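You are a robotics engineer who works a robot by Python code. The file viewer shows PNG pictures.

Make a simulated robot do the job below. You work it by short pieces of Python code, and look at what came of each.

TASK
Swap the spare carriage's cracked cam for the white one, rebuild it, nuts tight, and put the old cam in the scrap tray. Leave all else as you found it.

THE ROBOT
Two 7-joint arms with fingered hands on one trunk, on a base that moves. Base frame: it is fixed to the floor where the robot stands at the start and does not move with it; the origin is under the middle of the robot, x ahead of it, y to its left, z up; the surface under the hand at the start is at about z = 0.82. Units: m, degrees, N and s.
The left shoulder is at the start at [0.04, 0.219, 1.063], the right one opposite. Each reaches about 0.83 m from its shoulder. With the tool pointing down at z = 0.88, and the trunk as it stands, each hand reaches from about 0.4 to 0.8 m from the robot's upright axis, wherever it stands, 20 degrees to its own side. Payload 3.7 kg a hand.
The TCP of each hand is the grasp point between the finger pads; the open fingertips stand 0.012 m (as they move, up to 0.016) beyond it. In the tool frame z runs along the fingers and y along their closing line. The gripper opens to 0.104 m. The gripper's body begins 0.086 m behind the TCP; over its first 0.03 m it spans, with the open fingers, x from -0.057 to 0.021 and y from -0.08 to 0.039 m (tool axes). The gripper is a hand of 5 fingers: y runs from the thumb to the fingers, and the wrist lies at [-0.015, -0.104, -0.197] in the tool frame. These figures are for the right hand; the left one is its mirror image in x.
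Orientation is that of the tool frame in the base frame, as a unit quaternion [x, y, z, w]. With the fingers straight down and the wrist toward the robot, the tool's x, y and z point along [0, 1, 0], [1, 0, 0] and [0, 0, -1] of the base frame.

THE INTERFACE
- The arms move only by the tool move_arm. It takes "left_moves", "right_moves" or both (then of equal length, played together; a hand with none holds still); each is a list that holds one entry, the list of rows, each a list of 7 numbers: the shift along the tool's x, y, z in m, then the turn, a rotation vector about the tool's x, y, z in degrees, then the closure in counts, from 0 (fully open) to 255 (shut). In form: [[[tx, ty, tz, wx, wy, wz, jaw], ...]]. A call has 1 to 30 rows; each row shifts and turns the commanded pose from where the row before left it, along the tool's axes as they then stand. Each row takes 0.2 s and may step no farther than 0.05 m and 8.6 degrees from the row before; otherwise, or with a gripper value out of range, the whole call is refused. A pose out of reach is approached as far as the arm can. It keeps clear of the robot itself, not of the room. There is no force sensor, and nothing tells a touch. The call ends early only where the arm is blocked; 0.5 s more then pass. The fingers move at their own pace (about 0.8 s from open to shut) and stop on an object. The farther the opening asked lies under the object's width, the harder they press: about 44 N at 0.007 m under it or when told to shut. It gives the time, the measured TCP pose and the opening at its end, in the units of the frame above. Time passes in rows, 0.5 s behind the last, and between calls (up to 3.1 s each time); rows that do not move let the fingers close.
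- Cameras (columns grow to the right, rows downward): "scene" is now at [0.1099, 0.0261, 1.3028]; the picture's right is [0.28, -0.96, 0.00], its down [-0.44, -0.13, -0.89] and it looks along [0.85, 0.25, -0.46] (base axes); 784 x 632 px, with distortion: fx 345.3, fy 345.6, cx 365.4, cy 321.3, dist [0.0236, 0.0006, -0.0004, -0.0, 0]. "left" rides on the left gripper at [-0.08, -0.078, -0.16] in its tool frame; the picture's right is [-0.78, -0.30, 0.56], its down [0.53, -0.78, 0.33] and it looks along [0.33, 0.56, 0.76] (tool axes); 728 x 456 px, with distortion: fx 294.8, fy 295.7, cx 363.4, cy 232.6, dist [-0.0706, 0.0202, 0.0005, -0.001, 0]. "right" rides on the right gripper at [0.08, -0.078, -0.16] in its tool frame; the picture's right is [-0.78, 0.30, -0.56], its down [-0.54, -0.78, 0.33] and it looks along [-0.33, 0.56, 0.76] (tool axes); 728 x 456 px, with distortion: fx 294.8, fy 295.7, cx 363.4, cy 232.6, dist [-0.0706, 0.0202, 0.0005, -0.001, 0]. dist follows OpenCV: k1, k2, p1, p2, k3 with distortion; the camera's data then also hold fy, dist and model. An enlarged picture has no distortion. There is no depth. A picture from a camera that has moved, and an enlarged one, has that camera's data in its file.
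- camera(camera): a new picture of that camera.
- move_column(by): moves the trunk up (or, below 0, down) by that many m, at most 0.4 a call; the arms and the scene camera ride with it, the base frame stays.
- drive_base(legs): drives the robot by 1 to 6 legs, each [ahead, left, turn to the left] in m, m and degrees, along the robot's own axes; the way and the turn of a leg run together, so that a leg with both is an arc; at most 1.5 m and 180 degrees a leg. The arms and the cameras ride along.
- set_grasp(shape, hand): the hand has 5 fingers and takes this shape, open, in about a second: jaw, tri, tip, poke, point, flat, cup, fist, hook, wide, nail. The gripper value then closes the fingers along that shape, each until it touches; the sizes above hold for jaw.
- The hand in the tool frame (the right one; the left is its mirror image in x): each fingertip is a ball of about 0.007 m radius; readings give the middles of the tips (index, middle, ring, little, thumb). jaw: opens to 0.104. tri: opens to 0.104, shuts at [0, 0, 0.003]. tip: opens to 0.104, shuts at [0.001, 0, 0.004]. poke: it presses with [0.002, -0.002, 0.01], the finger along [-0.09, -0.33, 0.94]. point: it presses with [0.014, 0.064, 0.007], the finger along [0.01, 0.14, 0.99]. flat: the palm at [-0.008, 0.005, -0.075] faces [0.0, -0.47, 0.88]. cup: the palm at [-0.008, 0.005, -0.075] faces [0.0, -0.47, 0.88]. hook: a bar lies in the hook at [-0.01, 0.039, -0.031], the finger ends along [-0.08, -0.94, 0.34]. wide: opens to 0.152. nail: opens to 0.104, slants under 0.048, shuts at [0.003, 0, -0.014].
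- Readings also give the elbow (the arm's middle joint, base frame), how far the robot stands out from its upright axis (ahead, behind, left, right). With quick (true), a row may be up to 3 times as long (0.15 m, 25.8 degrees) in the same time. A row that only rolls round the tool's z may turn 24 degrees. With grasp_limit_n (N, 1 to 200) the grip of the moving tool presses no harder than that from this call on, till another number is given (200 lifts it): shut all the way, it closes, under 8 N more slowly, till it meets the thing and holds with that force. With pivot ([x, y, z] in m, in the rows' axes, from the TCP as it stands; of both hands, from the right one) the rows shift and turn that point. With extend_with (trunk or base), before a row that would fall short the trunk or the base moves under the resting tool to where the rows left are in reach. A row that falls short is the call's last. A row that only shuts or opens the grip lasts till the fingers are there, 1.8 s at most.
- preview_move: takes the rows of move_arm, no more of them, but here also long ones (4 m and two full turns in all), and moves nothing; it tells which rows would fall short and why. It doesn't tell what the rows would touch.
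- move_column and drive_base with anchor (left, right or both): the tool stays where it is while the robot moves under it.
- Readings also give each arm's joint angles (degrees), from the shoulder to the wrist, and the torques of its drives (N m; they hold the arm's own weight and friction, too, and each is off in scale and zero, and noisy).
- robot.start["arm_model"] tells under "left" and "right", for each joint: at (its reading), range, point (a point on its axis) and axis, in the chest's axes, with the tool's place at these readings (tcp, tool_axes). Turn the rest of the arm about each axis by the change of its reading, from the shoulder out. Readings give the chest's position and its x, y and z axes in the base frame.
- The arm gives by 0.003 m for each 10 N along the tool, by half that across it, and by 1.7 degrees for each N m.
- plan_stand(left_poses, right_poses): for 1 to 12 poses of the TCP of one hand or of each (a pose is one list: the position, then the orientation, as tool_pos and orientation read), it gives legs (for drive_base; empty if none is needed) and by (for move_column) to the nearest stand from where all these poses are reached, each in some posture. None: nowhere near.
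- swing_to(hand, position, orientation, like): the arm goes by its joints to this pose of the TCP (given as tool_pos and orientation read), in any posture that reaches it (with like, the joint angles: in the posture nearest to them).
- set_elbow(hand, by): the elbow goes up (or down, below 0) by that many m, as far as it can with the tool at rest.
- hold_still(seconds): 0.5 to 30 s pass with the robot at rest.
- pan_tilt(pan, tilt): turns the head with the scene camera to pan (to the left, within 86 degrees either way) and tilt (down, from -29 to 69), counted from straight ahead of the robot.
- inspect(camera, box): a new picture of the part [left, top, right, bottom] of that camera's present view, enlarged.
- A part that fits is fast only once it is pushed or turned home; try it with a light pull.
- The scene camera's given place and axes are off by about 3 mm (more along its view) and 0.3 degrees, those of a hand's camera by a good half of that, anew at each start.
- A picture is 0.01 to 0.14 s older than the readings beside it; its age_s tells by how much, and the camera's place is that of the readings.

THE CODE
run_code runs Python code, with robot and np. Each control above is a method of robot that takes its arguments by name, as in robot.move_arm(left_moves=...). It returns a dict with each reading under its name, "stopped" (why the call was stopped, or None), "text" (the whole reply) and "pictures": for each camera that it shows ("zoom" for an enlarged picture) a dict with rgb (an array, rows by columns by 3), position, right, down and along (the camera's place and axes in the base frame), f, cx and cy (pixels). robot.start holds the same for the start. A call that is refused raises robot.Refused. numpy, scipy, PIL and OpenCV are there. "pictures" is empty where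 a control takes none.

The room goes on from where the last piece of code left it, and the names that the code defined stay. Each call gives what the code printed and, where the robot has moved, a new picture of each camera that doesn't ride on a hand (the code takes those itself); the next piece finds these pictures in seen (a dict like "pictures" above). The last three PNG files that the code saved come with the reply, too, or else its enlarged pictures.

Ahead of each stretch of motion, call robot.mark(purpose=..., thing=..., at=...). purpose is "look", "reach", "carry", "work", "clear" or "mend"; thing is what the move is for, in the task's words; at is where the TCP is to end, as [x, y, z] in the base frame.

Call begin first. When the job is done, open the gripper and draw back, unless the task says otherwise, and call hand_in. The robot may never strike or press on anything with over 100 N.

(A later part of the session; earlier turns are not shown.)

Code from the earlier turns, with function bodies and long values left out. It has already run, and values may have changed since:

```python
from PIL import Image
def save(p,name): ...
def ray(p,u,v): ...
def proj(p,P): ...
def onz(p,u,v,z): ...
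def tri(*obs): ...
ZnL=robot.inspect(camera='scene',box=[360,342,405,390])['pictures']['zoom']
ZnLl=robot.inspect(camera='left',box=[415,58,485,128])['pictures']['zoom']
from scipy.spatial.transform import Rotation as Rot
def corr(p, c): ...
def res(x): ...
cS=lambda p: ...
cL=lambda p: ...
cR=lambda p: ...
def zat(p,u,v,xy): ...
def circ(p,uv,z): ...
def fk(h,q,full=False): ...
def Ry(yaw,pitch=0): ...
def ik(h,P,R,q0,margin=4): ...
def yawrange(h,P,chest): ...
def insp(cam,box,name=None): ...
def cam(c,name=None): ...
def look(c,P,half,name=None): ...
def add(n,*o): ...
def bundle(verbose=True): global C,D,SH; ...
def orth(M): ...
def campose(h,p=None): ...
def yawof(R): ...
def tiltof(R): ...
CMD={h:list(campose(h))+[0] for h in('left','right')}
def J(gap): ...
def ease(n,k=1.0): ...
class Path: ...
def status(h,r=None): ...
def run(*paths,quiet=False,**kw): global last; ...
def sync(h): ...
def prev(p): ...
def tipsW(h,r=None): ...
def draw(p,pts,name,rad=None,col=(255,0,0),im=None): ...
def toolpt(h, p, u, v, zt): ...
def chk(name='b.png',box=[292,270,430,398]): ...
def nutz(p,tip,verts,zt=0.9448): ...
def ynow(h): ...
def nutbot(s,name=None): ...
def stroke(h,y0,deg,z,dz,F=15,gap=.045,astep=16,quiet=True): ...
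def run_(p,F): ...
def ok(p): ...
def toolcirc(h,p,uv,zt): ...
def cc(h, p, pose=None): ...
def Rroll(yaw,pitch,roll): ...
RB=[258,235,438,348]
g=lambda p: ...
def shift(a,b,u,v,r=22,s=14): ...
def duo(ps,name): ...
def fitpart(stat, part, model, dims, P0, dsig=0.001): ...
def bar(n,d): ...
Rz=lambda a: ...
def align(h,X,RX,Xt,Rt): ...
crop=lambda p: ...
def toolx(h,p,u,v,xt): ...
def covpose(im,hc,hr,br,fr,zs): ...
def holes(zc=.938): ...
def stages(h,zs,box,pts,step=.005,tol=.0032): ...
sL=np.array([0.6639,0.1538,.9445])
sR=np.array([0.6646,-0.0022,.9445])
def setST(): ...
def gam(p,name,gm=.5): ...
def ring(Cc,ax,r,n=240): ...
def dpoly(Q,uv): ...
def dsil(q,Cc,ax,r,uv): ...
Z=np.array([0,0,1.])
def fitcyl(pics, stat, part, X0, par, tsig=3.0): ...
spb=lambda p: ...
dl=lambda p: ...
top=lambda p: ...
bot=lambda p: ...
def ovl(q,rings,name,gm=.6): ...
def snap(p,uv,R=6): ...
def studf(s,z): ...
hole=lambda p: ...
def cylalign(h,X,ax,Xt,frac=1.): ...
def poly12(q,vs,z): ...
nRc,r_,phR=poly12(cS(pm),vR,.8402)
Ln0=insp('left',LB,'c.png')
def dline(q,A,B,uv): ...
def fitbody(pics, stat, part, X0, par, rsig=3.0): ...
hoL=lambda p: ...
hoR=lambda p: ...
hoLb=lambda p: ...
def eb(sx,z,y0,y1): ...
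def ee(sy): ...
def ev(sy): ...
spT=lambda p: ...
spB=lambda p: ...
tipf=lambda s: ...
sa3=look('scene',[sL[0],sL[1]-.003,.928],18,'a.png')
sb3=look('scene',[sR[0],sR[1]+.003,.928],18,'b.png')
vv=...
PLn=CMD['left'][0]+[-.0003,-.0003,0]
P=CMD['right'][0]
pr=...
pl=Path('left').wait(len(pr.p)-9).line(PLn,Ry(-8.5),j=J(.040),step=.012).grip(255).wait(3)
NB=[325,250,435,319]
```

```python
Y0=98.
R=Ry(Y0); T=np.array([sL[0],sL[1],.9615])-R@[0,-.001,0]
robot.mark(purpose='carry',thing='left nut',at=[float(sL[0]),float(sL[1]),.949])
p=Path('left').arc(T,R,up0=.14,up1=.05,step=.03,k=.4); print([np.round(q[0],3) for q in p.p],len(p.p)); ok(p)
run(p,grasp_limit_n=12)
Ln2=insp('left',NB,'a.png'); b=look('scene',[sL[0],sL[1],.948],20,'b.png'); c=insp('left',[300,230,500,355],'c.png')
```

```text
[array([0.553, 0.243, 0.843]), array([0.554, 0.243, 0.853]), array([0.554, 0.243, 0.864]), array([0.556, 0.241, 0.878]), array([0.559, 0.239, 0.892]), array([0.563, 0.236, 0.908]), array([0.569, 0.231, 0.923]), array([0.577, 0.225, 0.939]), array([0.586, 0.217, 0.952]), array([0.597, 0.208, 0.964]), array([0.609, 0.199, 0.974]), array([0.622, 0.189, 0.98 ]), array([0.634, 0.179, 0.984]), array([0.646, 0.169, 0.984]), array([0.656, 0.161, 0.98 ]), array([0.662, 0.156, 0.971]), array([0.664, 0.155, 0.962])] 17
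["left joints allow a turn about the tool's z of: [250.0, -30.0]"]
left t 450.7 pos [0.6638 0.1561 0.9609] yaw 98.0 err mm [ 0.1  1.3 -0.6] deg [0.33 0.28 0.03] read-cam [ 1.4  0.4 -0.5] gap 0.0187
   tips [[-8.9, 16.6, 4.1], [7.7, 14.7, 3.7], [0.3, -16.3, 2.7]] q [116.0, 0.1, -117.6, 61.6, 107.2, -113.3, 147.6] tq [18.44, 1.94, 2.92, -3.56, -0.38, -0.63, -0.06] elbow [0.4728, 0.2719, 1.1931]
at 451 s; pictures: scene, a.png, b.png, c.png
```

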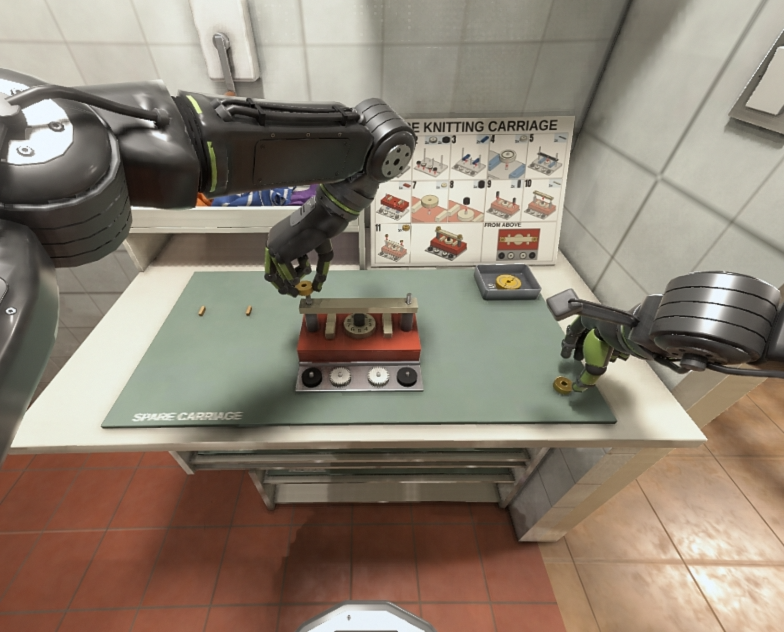

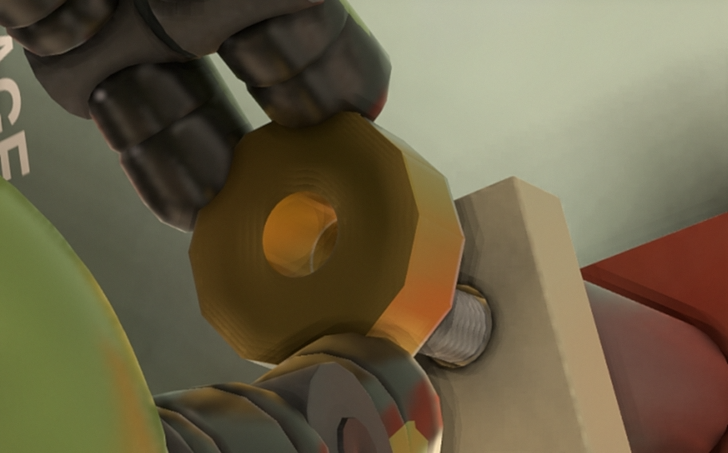

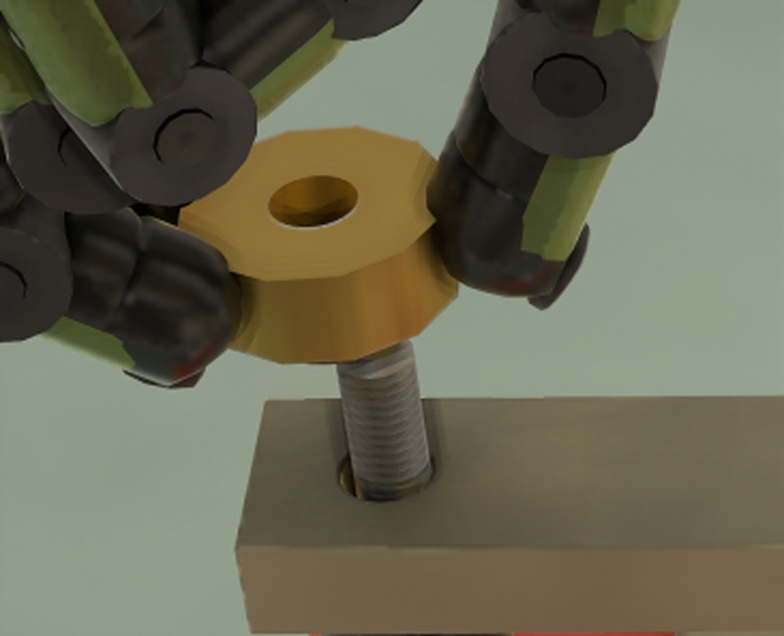

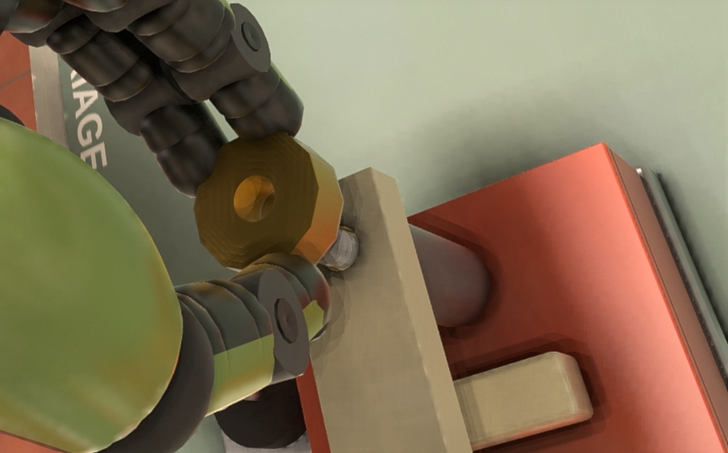

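```python
NP={'rs':(.004,.0001),'h':(.01,.0002),'r':(.01355,.0001),'rh':(.0044,.0003),'hx':(0,.0006),'hy':(0,.0006),'rb':(.0048,.0002)}
hbar=lambda s:(lambda p:([s[0]+p['hx'],s[1]+p['hy'],.9277],p['rb']))
pics={'L':cc('left',Ln2),'S':cS(b)}
stat=[('L','sil',studf(sL,.93),snap(Ln2,[(462,292),(430,355)],3)),('L','rim',studf(sL,.9276),[(491,322),(483,348)]),('L','rim',hbar(sL),snap(Ln2,[(470,286),(489,302),(494,325),(480,357),(455,368)],2)),
('S','sil',studf(sL,.93),snap(b,[(341,390),(351,465),(418,370),(430,455)],3)),('S','rim',studf(sL,.9276),[(368,490),(392,492),(415,485)]),('S','rim',hbar(sL),snap(b,[(338,477),(350,495),(385,502),(420,492),(436,470)],3))]
part=[('L','rim',top,[(346,112),(402,150),(416,218),(403,290),(243,358),(201,318),(189,254)]),('L','rim',bot,[(447,180),(464,238),(452,308)]),('L','rim',hole,snap(Ln2,[(263,243),(272,208),(300,191),(330,203),(339,235),(325,268),(298,277),(272,266)],3)),
('S','rim',top,[(288,130),(357,126),(412,143),(435,220),(398,254),(334,276),(262,280)]),('S','rim',bot,[(282,364),(355,360),(418,335),(457,295)]),('S','rim',hole,snap(b,[(269,207),(285,184),(320,175),(350,181),(358,197),(340,218),(305,227),(278,221)],3))]
X,ax,pv,qs=fitcyl(pics,stat,part,[sL[0],sL[1],.948],NP,tsig=5)
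print((X-sL)*1000)
rg=[(X,ax,pv['r']),(X+ax*pv['h'],ax,pv['r']),(X+ax*pv['h'],ax,pv['rh']),([sL[0],sL[1],.9276],Z,.004),(sL,Z,.003)]
for k,n in zip('LS','ab'): ovl(qs[k],rg,n+'.png')
```

```text
chi2 38.6 dof 55 max 2.3 X [0.6642 0.1574 0.951 ] +- [0.13 0.14 0.16] lean deg [3.02 2.  ] +- [0.34 0.61] {'rs': np.float64(3.97), 'h': np.float64(10.14), 'r': np.float64(13.46), 'rh': np.float64(4.35), 'hx': np.float64(-0.6), 'hy': np.float64(0.31), 'rb': np.float64(4.86)} cams [ 0.4  2.  -0.4 -0.6 -0.2  0.4]
[0.3492 3.6018 6.5399]
at 451 s; pictures: a.png, b.png
```

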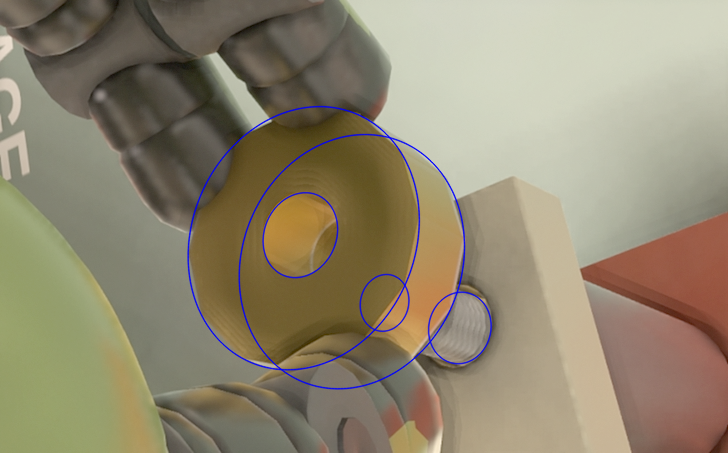

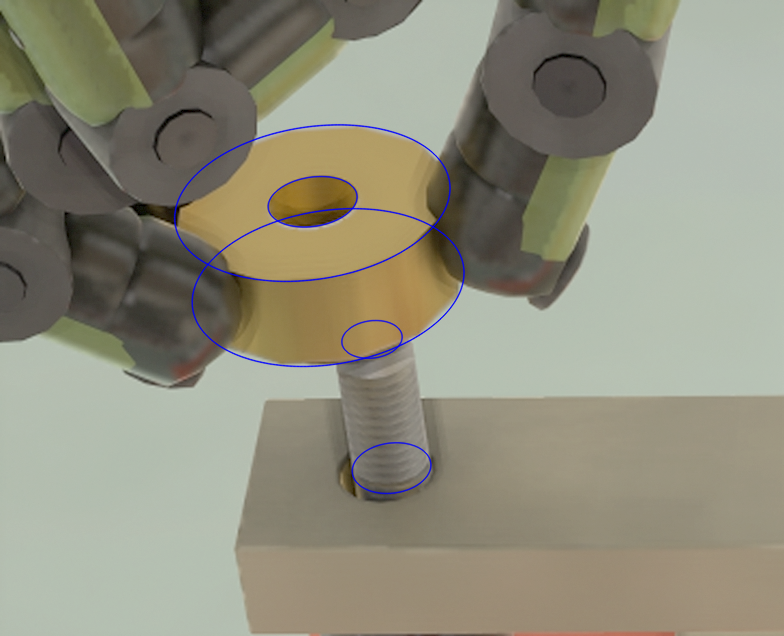

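```python
P,R=cylalign('left',X,ax,[sL[0],sL[1],.9465],.95); print(P)
p=Path('left').line(P,R,n=2); ok(p); run(p,grasp_limit_n=12)
Ln3=insp('left',NB,'a.png'); b=look('scene',[sL[0],sL[1],.946],20,'b.png'); print(shift(Ln2,Ln3,300,235,r=50))
```

```text
[0.6629 0.1508 0.9568]
["left joints allow a turn about the tool's z of: [260.0, -30.0]"]
left t 451.6 pos [0.6632 0.1514 0.9568] yaw 98.1 err mm [ 0.3  0.6 -0. ] deg [-0.07  0.52  0.07] read-cam [ 0.5  1.9 -0.2] gap 0.0187
   tips [[-8.9, 16.6, 4.1], [7.7, 14.7, 3.7], [0.3, -16.3, 2.7]] q [116.2, -0.4, -118.0, 63.8, 106.1, -112.2, 150.8] tq [17.48, 1.34, 2.69, -4.19, -0.44, -0.78, -0.1] elbow [0.471, 0.2667, 1.1915]
(-0.78, 0.01, 0.8)
at 452 s; pictures: scene, a.png, b.png
```

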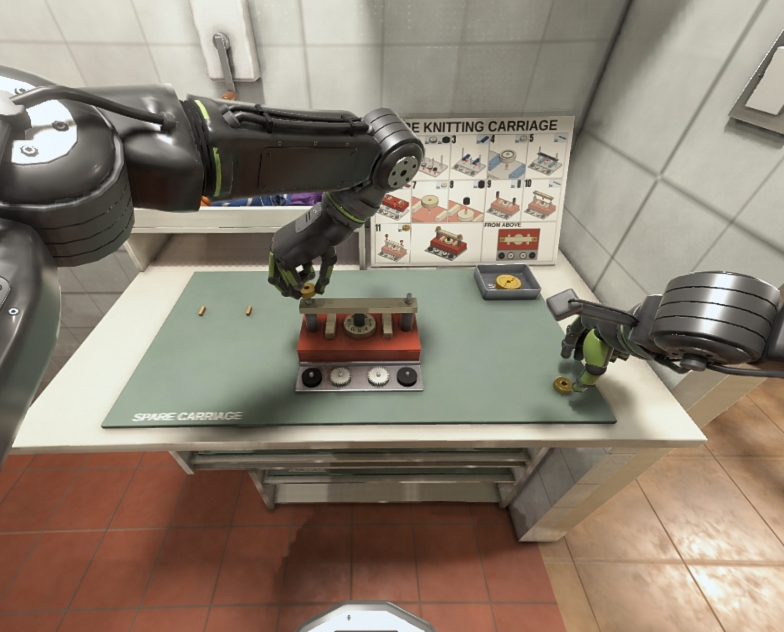

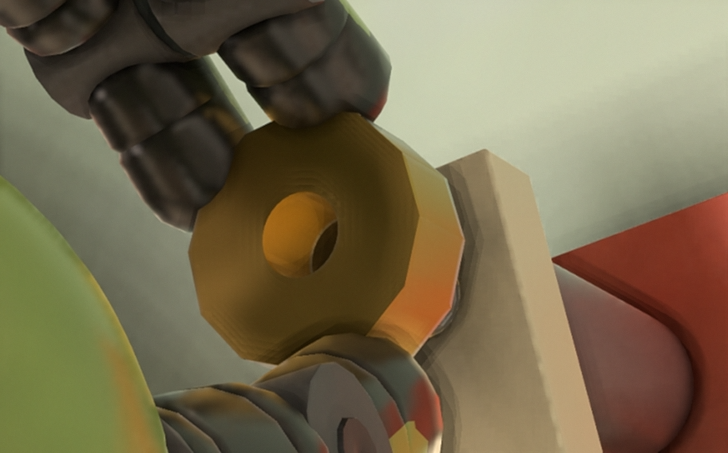

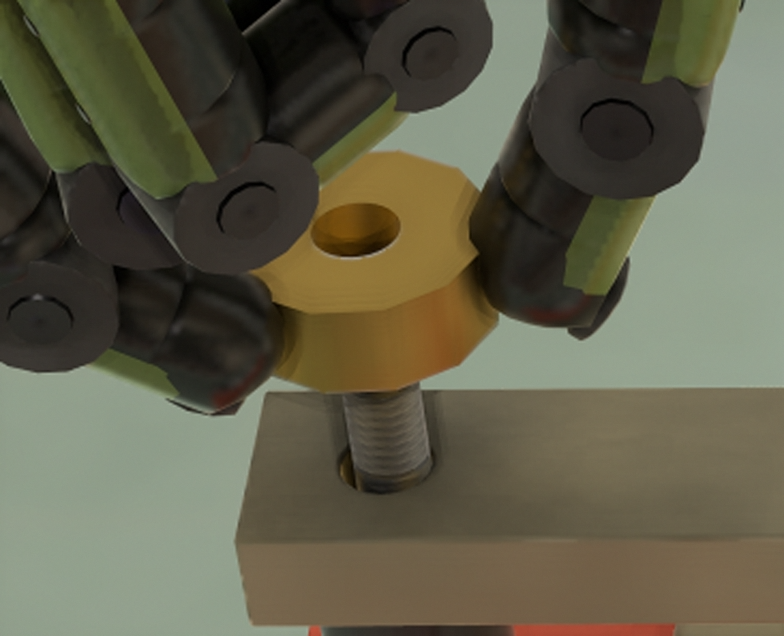

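```python
NP.update(hx=(-.0006,.0002),hy=(.0003,.0002))
pics={'L':cc('left',Ln3),'S':cS(b)}
stat=[('L','rim',hbar(sL),snap(Ln3,[(461,298),(455,318),(443,333)],2)),('L','rim',lambda p:([sL[0]+.0002,sL[1]+.0002,.8704],.0099),snap(Ln3,[(675,335),(693,380),(688,420),(672,445)],3)),
('S','sil',studf(sL,.93),snap(b,[(344,410),(351,460),(421,395),(430,448)],3)),('S','rim',studf(sL,.9276),[(368,482),(392,484),(415,477)]),('S','rim',hbar(sL),snap(b,[(337,469),(349,487),(384,494),(419,484),(436,462)],3))]
part=[('L','rim',top,[(346,112),(402,150),(416,218),(403,290),(243,358),(201,318),(189,254)]),('L','rim',bot,[(447,180),(464,238),(452,308)]),('L','rim',hole,snap(Ln3,[(263,243),(272,208),(300,191),(330,203),(339,235),(325,268),(298,277),(272,266)],3)),
('S','rim',top,[(400,150),(456,167),(478,249),(442,286),(377,311),(303,314)]),('S','rim',bot,[(322,392),(396,390),(459,364),(497,322)]),('S','rim',hole,snap(b,[(311,236),(327,212),(362,202),(392,209),(400,226),(382,248),(347,257),(320,251)],3))]
X,ax,pv,qs=fitcyl(pics,stat,part,[sL[0],sL[1],.9465],NP,tsig=5)
print((X-sL)*1000)
```

```text
chi2 55.3 dof 52 max 2.7 X [0.664  0.1536 0.9471] +- [0.16 0.16 0.18] lean deg [0.3  1.36] +- [0.37 0.66] {'rs': np.float64(3.98), 'h': np.float64(10.03), 'r': np.float64(13.45), 'rh': np.float64(4.37), 'hx': np.float64(-0.87), 'hy': np.float64(0.24), 'rb': np.float64(4.74)} cams [ 0.4  2.   0.2 -0.5 -0.3  0.2]
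[ 0.0897 -0.202   2.6089]
at 452 s; pictures: none, as the robot has not moved
```

```python
P,R=cylalign('left',X,ax,[sL[0],sL[1],.9445],.5)
nutoffL=CMD['left'][1].T@(X-np.array([.0004,.002,.0002])-CMD['left'][0]); print('nut bottom in tool',nutoffL*1000)
run(Path('left').line(P,R,n=1).by([0,0,-.0075],step=.0038,k=0),grasp_limit_n=12)
Ln4=insp('left',NB,'a.png'); b=look('scene',[sL[0],sL[1],.940],20,'b.png'); print(shift(Ln3,Ln4,215,300,r=30),shift(Ln3,Ln4,430,190,r=30)); print(nutbot(sL))
```

```text
nut bottom in tool [-0.2579  0.3924  9.9636]
["left joints allow a turn about the tool's z of: [260.0, -40.0]"]
left t 452.4 pos [0.6609 0.1525 0.9461] yaw 98.2 err mm [-1.9  1.6 -0.6] deg [0.15 0.53 0.15] read-cam [1.8 1.  0.8] gap 0.0187
   tips [[-8.9, 16.6, 4.1], [8.2, 14.3, 3.7], [0.3, -16.3, 2.7]] q [115.3, -0.7, -118.4, 64.4, 105.5, -111.8, 152.0] tq [16.43, 1.44, 2.79, -3.31, -0.38, -0.51, -0.03] elbow [0.4719, 0.2657, 1.1879]
(-0.94, 1.04, 0.97) (3.0, 14.0, 0.68)
0.9377253334622532
at 452 s; pictures: scene, a.png, b.png
```

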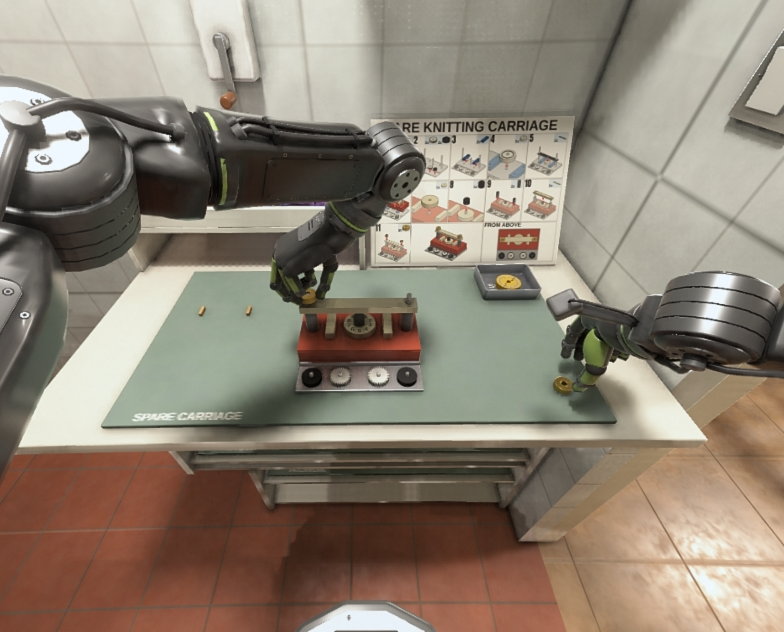

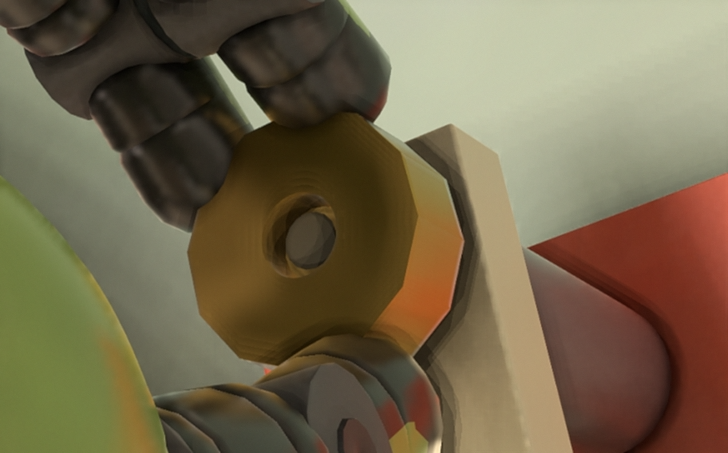

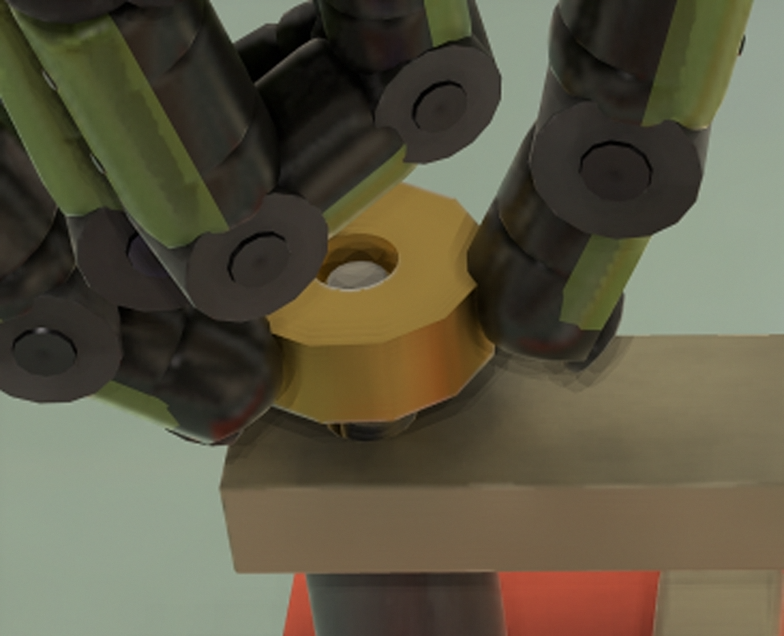

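```python
ERR={'left':([-135,0,98],[[.0006,-.0002],[.0006,-.0002],[.0004,.0020]]),'right':([-120,0,45],[[.0022,-.0012]]*3)}
STUD={'left':sL,'right':sR}
def axc(h,y):
    ys,es=ERR[h]; es=np.array(es); return STUD[h][:2]-np.array([np.interp(y,ys,es[:,0]),np.interp(y,ys,es[:,1])])
def spin(p,y0,y1,dz,off,astep=16,k=.5,j=None,R1=None):
    # turn about the stud; off = nut axis in the tool frame; R1: attitude to end in (else the tilt is kept)
    P0,R0,j0=p.end; j=j0 if j is None else j; deg=y1-y0; n=max(1,int(np.ceil(abs(deg)/astep*(1+k*(np.pi/2-1)))))
    d0=(P0+R0@off)[:2]-axc(p.h,y0); z0=P0[2]
    dr=np.zeros(3) if R1 is None else Rot.from_matrix((Rz(deg)@R0).T@R1).as_rotvec()
    for u in ease(n,k):
        R=Rz(deg*u)@R0@Rot.from_rotvec(dr*u).as_matrix(); c_=axc(p.h,y0+deg*u)+d0*(1-u)
        p.p.append((np.r_[c_-(R@off)[:2],z0+dz*u],R,j))
    return p
offL=np.array([-.0002,.0003,.005])
robot.mark(purpose='work',thing='left nut',at=[float(sL[0]),float(sL[1]),.942])
p=Path('left').by([0,0,-.0018],n=1); spin(p,98,0,-.0004,offL,astep=8); ok(p)
run(p,grasp_limit_n=12)
Ln5=insp('left',NB,'a.png'); b=look('scene',[sL[0],sL[1],.940],20,'b.png'); print(shift(Ln4,Ln5,215,300,r=30)); print(nutbot(sL))
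```

```text
["left joints allow a turn about the tool's z of: [160.0, -140.0]"]
left t 456.1 pos [0.663  0.1547 0.9452] yaw 0.4 err mm [0.2 0.2 0.7] deg [-0.13  0.33  0.31] read-cam [0.7 1.6 0.2] gap 0.0188
   tips [[-9.0, 15.3, 4.5], [7.9, 15.2, 2.3], [-0.5, -18.4, 3.2]] q [122.2, 31.5, -115.7, 107.8, 74.8, -61.9, 83.5] tq [13.39, -1.83, 4.49, -2.25, -0.13, 0.21, -0.15] elbow [0.4253, 0.4364, 1.2042]
(-0.27, 0.33, 0.96)
0.9372728550187646
at 456 s; pictures: scene, a.png, b.png
```

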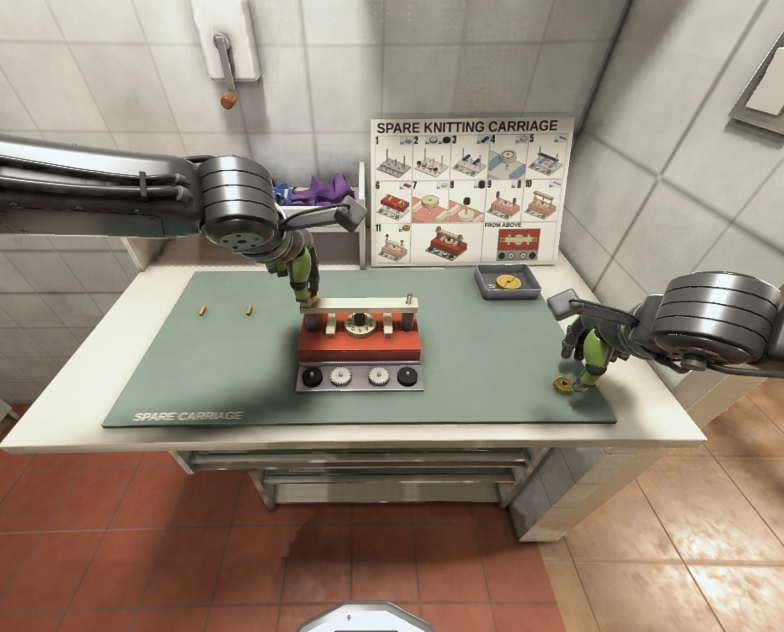

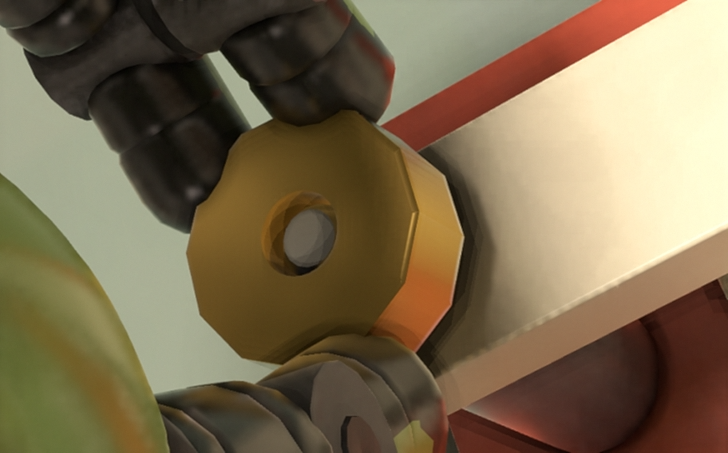

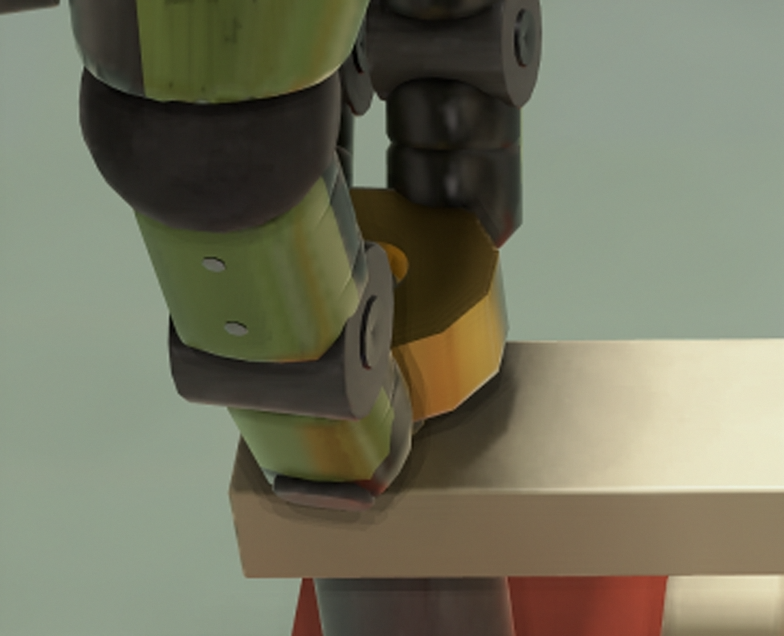

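```python
p=Path('left'); spin(p,0,-130,-.0003,offL,astep=8.3); ok(p)
run(p,grasp_limit_n=12)
Ln6=insp('left',NB,'a.png'); b=look('scene',[sL[0],sL[1],.940],20,'b.png'); print(shift(Ln4,Ln6,215,300,r=30)); print(nutbot(sL))
```

```text
["left joints allow a turn about the tool's z of: [10.0, -250.0]"]
left t 460.8 pos [0.6649 0.1521 0.9453] yaw -129.8 err mm [ 0.9 -2.   1.1] deg [-0.31  0.59  0.17] read-cam [ 2.   1.4 -0.1] gap 0.0199
   tips [[-9.0, 15.3, 4.5], [9.0, 14.8, 3.8], [-1.1, -17.7, 3.2]] q [96.1, 14.2, -86.8, 42.4, 130.4, -105.7, -91.8] tq [19.43, 1.6, 3.01, -0.68, 0.41, -1.0, 0.1] elbow [0.4939, 0.3465, 1.0988]
(-0.33, -11.29, 0.3)
0.9369733373823859
at 461 s; pictures: scene, a.png, b.png
```

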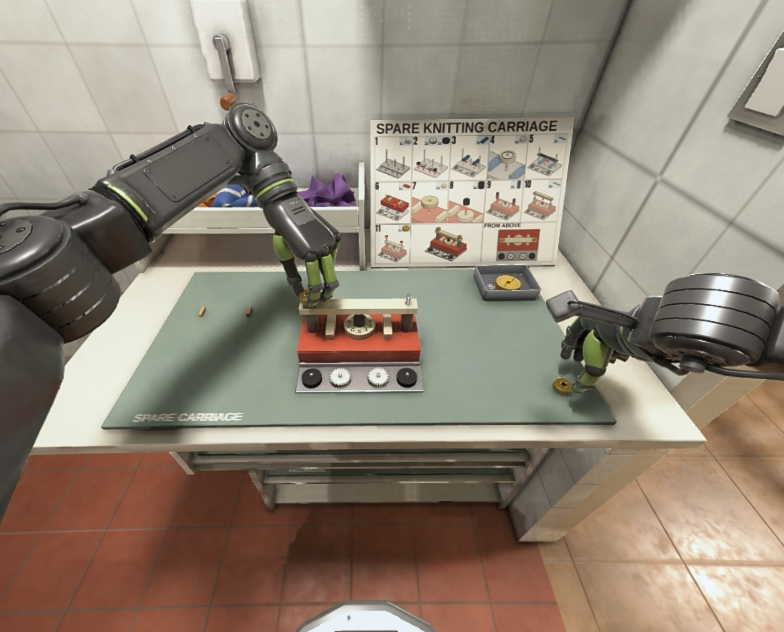

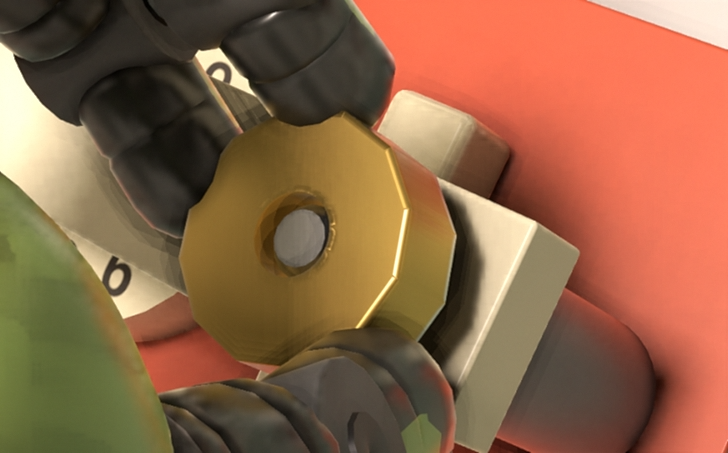

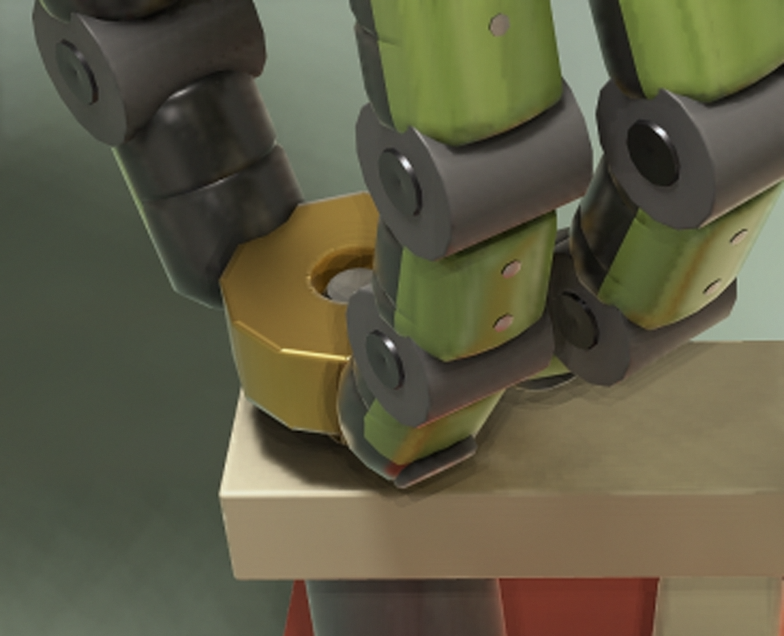

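```python
off0=np.array([0,-.0003,.005])
def wind(h,y0,y1,z,gap=.043):
    p=Path(h); P,R,_=p.end; Rl=Ry(y0)
    if np.degrees(np.linalg.norm(Rot.from_matrix(R.T@Rl).as_rotvec()))>.3: p.grip(J(gap)).line(P,Rl,n=1)
    else: p.grip(J(gap))
    spin(p,y0,y1,z-P[2],off0,astep=22,k=.5); return p.grip(255).wait(1)
def nstroke(h,ya,y0,y1,z,F=15,astep=16):
    p=wind(h,ya,y0,z); q=Path(h); q.p=[p.end]; spin(q,y0,y1,-.00125*abs(y1-y0)/360,off0,astep=astep,k=.5)
    run_(p,F); run_(q,F)
print(ynow('left'))
nstroke('left',-130,110,-130,.9452); status('left')
Ln7=insp('left',NB,'a.png'); b=look('scene',[sL[0],sL[1],.940],20,'b.png'); print(nutbot(sL))
```

```text
-129.95237910641433
left t 471.6 pos [0.6635 0.1533 0.9457] yaw -130.2 err mm [ 0.4 -0.4  1.4] deg [-0.14  0.34 -0.17] read-cam [1.2 1.  0.1] gap 0.019
   tips [[-9.0, 15.3, 4.5], [9.0, 15.2, 3.1], [1.6, -17.6, 3.2]] q [98.1, 18.1, -89.4, 50.7, 131.6, -100.1, -91.3] tq [18.52, 0.56, 3.86, -0.95, 0.83, -1.29, 0.06] elbow [0.4869, 0.3685, 1.1072]
0.9367047991348344
at 472 s; pictures: scene, a.png, b.png
```

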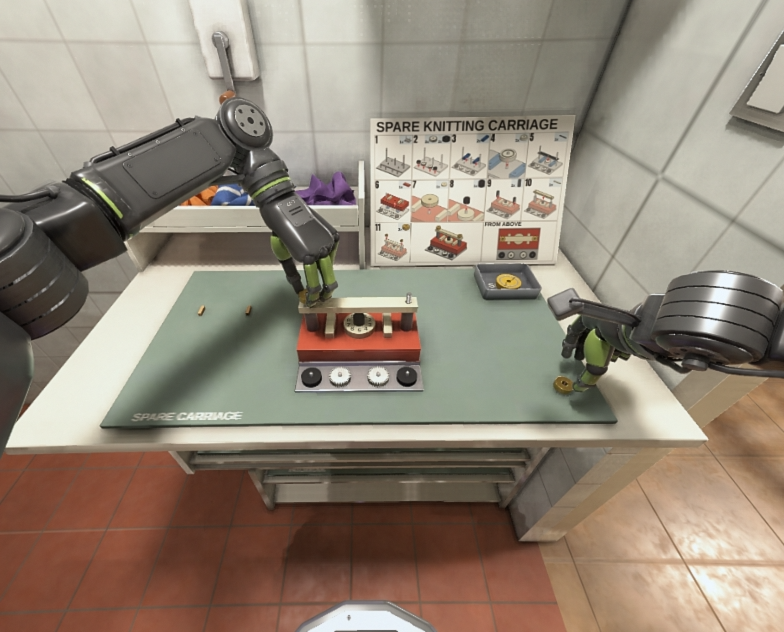

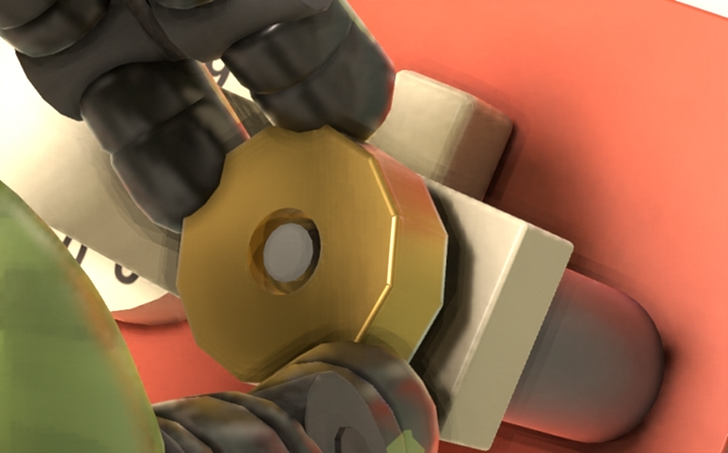

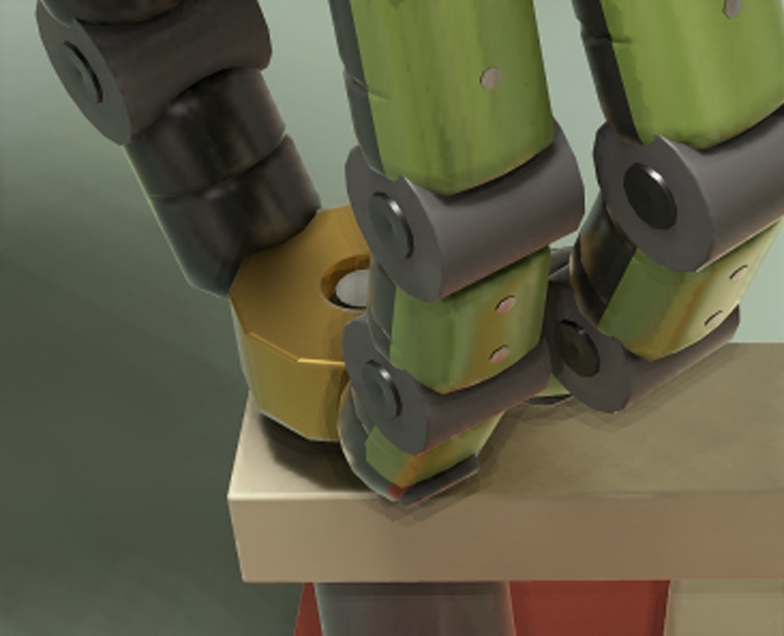

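```python
nstroke('left',-130,110,-130,.9443); nstroke('left',-130,110,-130,.9435); status('left')
Ln8=insp('left',NB,'a.png'); b=look('scene',[sL[0],sL[1],.940],20,'b.png'); print(nutbot(sL)); _=chk('c.png')
```

```text
left t 493.5 pos [0.6637 0.154  0.9435] yaw -130.1 err mm [0.6 0.2 0.8] deg [-0.66  0.57 -0.15] read-cam [1.4 0.6 1.9] gap 0.0195
   tips [[-8.7, 15.0, 4.1], [9.3, 15.5, 2.6], [-0.5, -17.2, 3.1]] q [97.9, 18.1, -89.5, 50.3, 132.0, -100.2, -91.7] tq [18.49, -0.02, 3.85, -0.66, 0.91, -1.24, 0.1] elbow [0.4859, 0.3666, 1.1041]
0.935249813201028
at 493 s; pictures: scene, a.png, b.png, c.png
```

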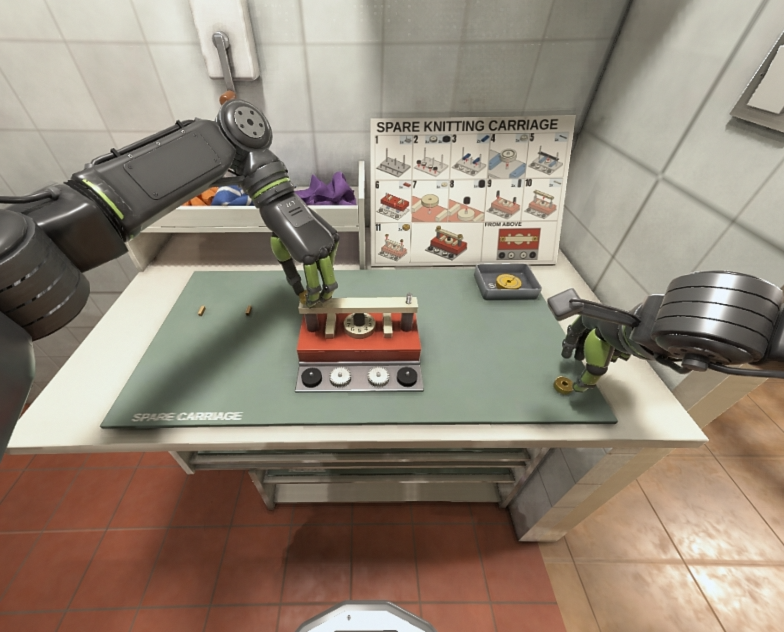

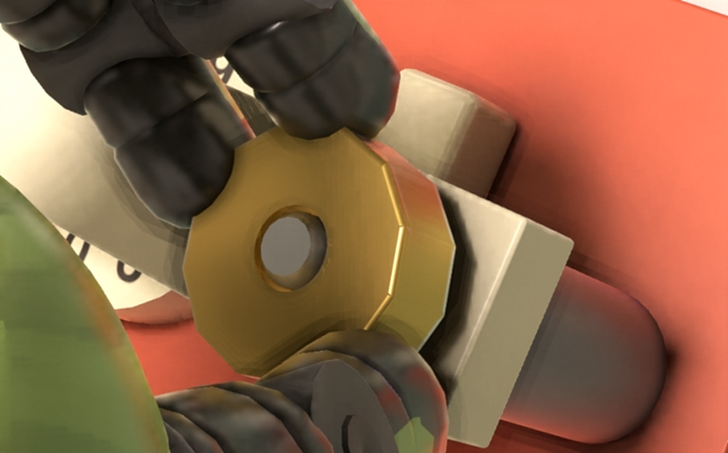

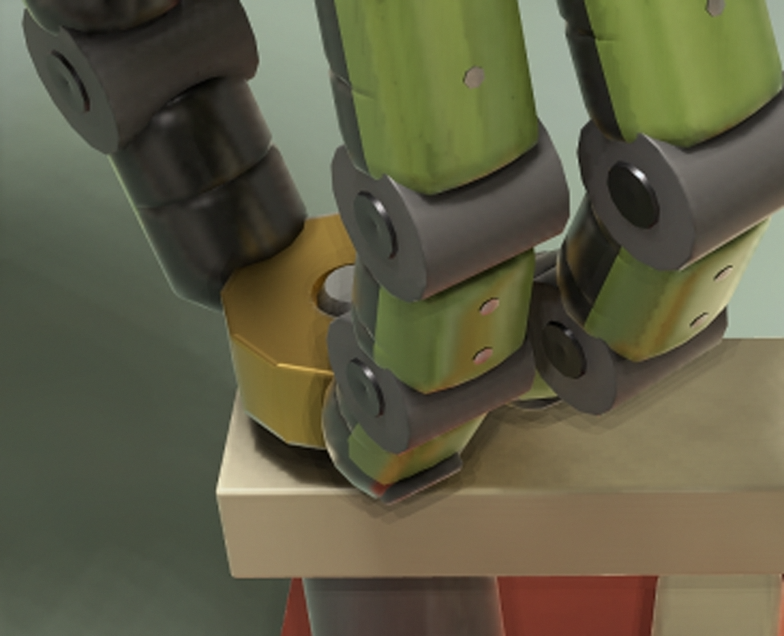

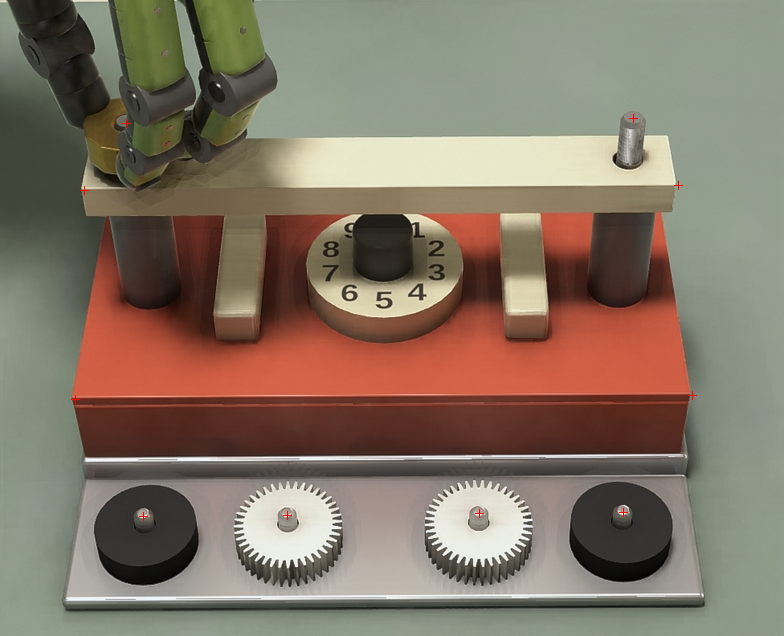

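```python
nstroke('left',-130,110,-130,.9428); status('left')
Ln9=insp('left',NB,'a.png'); save(ZnL,'b.png'); save(ZnLl,'c.png')
```

```text
left t 504.6 pos [0.6633 0.154  0.9425] yaw -129.9 err mm [0.2 0.2 0.5] deg [-0.1   0.45  0.06] read-cam [1.2 0.7 1.2] gap 0.0189
   tips [[-8.9, 15.3, 4.1], [7.9, 15.4, 4.6], [0.4, -17.5, 2.7]] q [97.5, 18.1, -89.1, 50.6, 131.1, -99.9, -91.2] tq [19.13, -0.18, 4.19, -1.4, 0.56, -0.28, -0.03] elbow [0.4881, 0.3687, 1.1015]
at 505 s; pictures: scene, a.png, b.png, c.png
```

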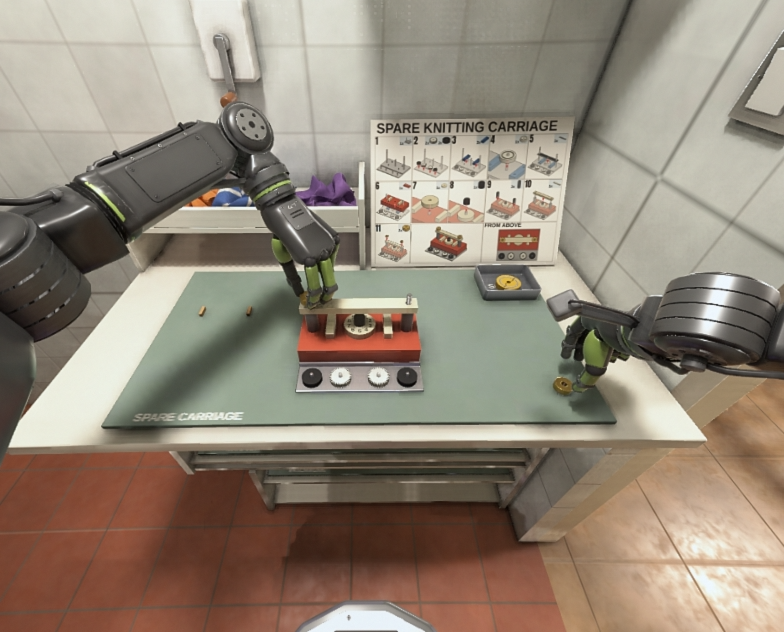

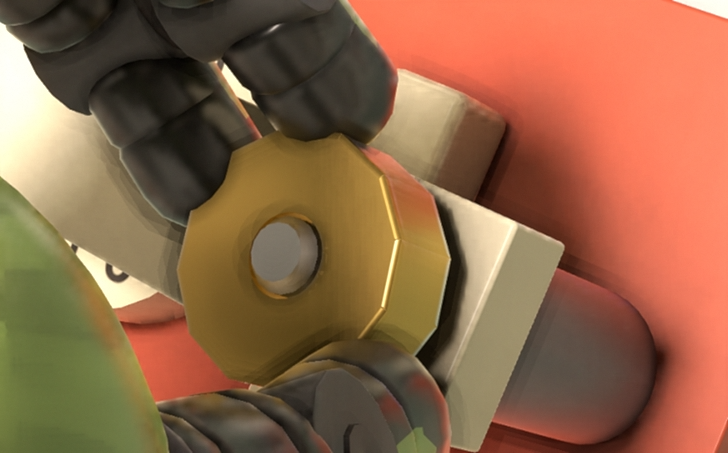

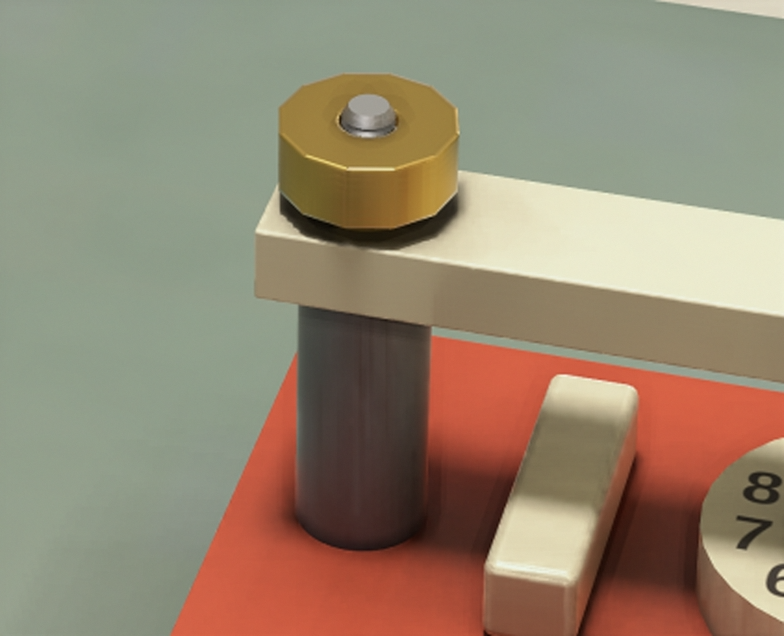

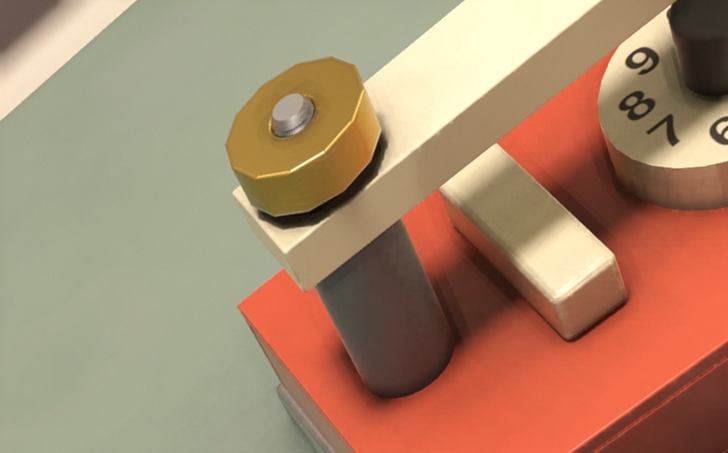

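```python
ck0=insp('scene',[292,270,430,398])
nstroke('left',-130,110,-130,.9424); status('left')
Ln10=insp('left',NB,'a.png'); ck1=insp('scene',[292,270,430,398],'c.png'); print([shift(ck0,ck1,*p_) for p_ in [(633,125),(144,518),(623,515),(690,400)]])
```

```text
left t 515.3 pos [0.6629 0.1544 0.9418] yaw -129.9 err mm [-0.2  0.6  0.2] deg [-0.3   0.4   0.07] read-cam [ 1.6 -0.3  0.8] gap 0.0189
   tips [[-8.8, 14.5, 3.0], [8.9, 16.5, 3.4], [1.1, -17.2, 1.7]] q [97.7, 18.3, -89.3, 50.9, 131.4, -99.7, -91.1] tq [20.09, -0.19, 4.77, -1.01, 1.02, -0.28, -0.07] elbow [0.488, 0.3713, 1.1053]
[(2.2, -2.68, 0.95), (0.6, -1.75, 0.97), (1.9, -1.69, 0.98), (2.11, -1.95, 0.99)]
at 515 s; pictures: scene, a.png, c.png
```

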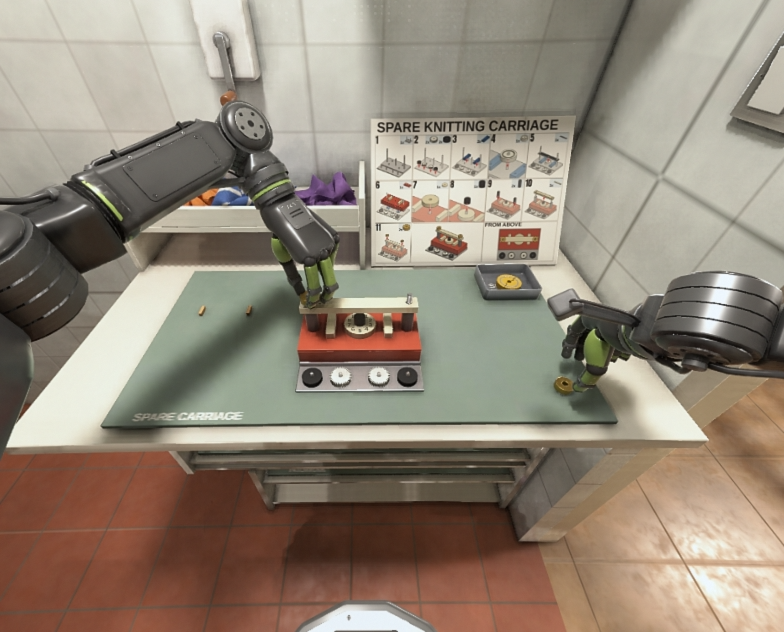

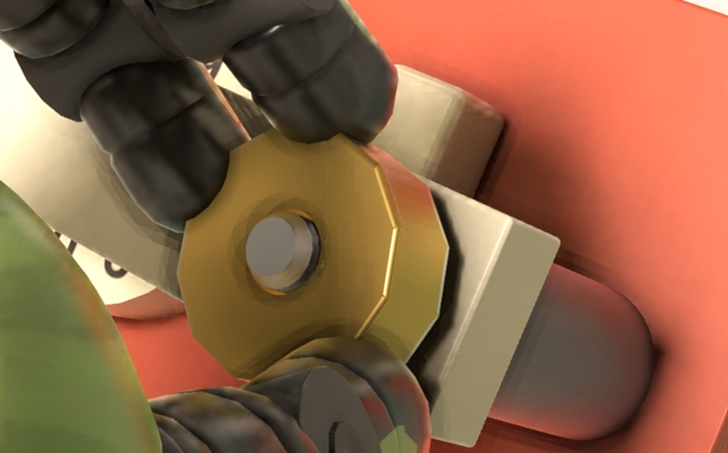

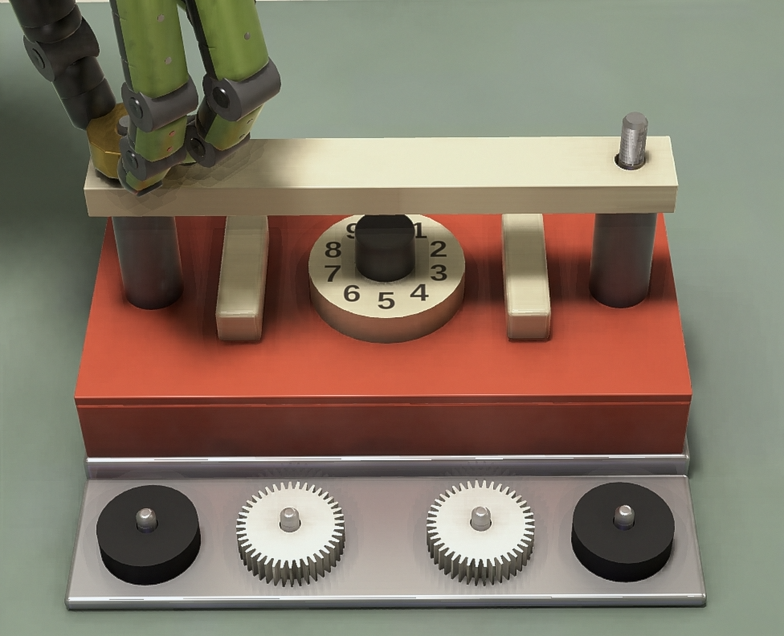

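```python
run_(wind('left',-130,54,.9422).wait(1),25)
t0=insp('left',NB); ck0=insp('scene',[292,270,430,398])
run_(spin(Path('left'),54,14,0,off0,astep=10),25); status('left')
t1=insp('left',NB); ck1=insp('scene',[292,270,430,398]); print([shift(ck0,ck1,*p_) for p_ in [(633,125),(144,518),(623,515),(690,400)]])
def pair(ps,name,gm=.75,box=(150,80,500,410)):
    Image.fromarray((255*(np.concatenate([p_['rgb'][box[1]:box[3],box[0]:box[2]] for p_ in ps],1)/255.)**gm).astype(np.uint8)).save(name)
pair([t0,t1],'a.png')
```

```text
left t 522.7 pos [0.6629 0.1538 0.9429] yaw 14.2 err mm [-0.7  0.   0.7] deg [-0.04  0.5   0.24] read-cam [ 1.   0.4 -0.9] gap 0.0157
   tips [[-9.2, 14.9, 4.3], [10.1, 13.8, 2.7], [-1.4, -16.9, 1.6]] q [122.9, 23.9, -116.8, 103.1, 79.1, -71.9, 94.2] tq [17.22, 0.7, 5.05, -4.46, -1.27, -0.41, -0.14] elbow [0.437, 0.3991, 1.2203]
[(-0.2, 1.24, 0.94), (0.33, 0.96, 0.94), (-0.07, 0.8, 0.98), (-0.13, 0.93, 1.0)]
at 523 s; pictures: scene, a.png
```

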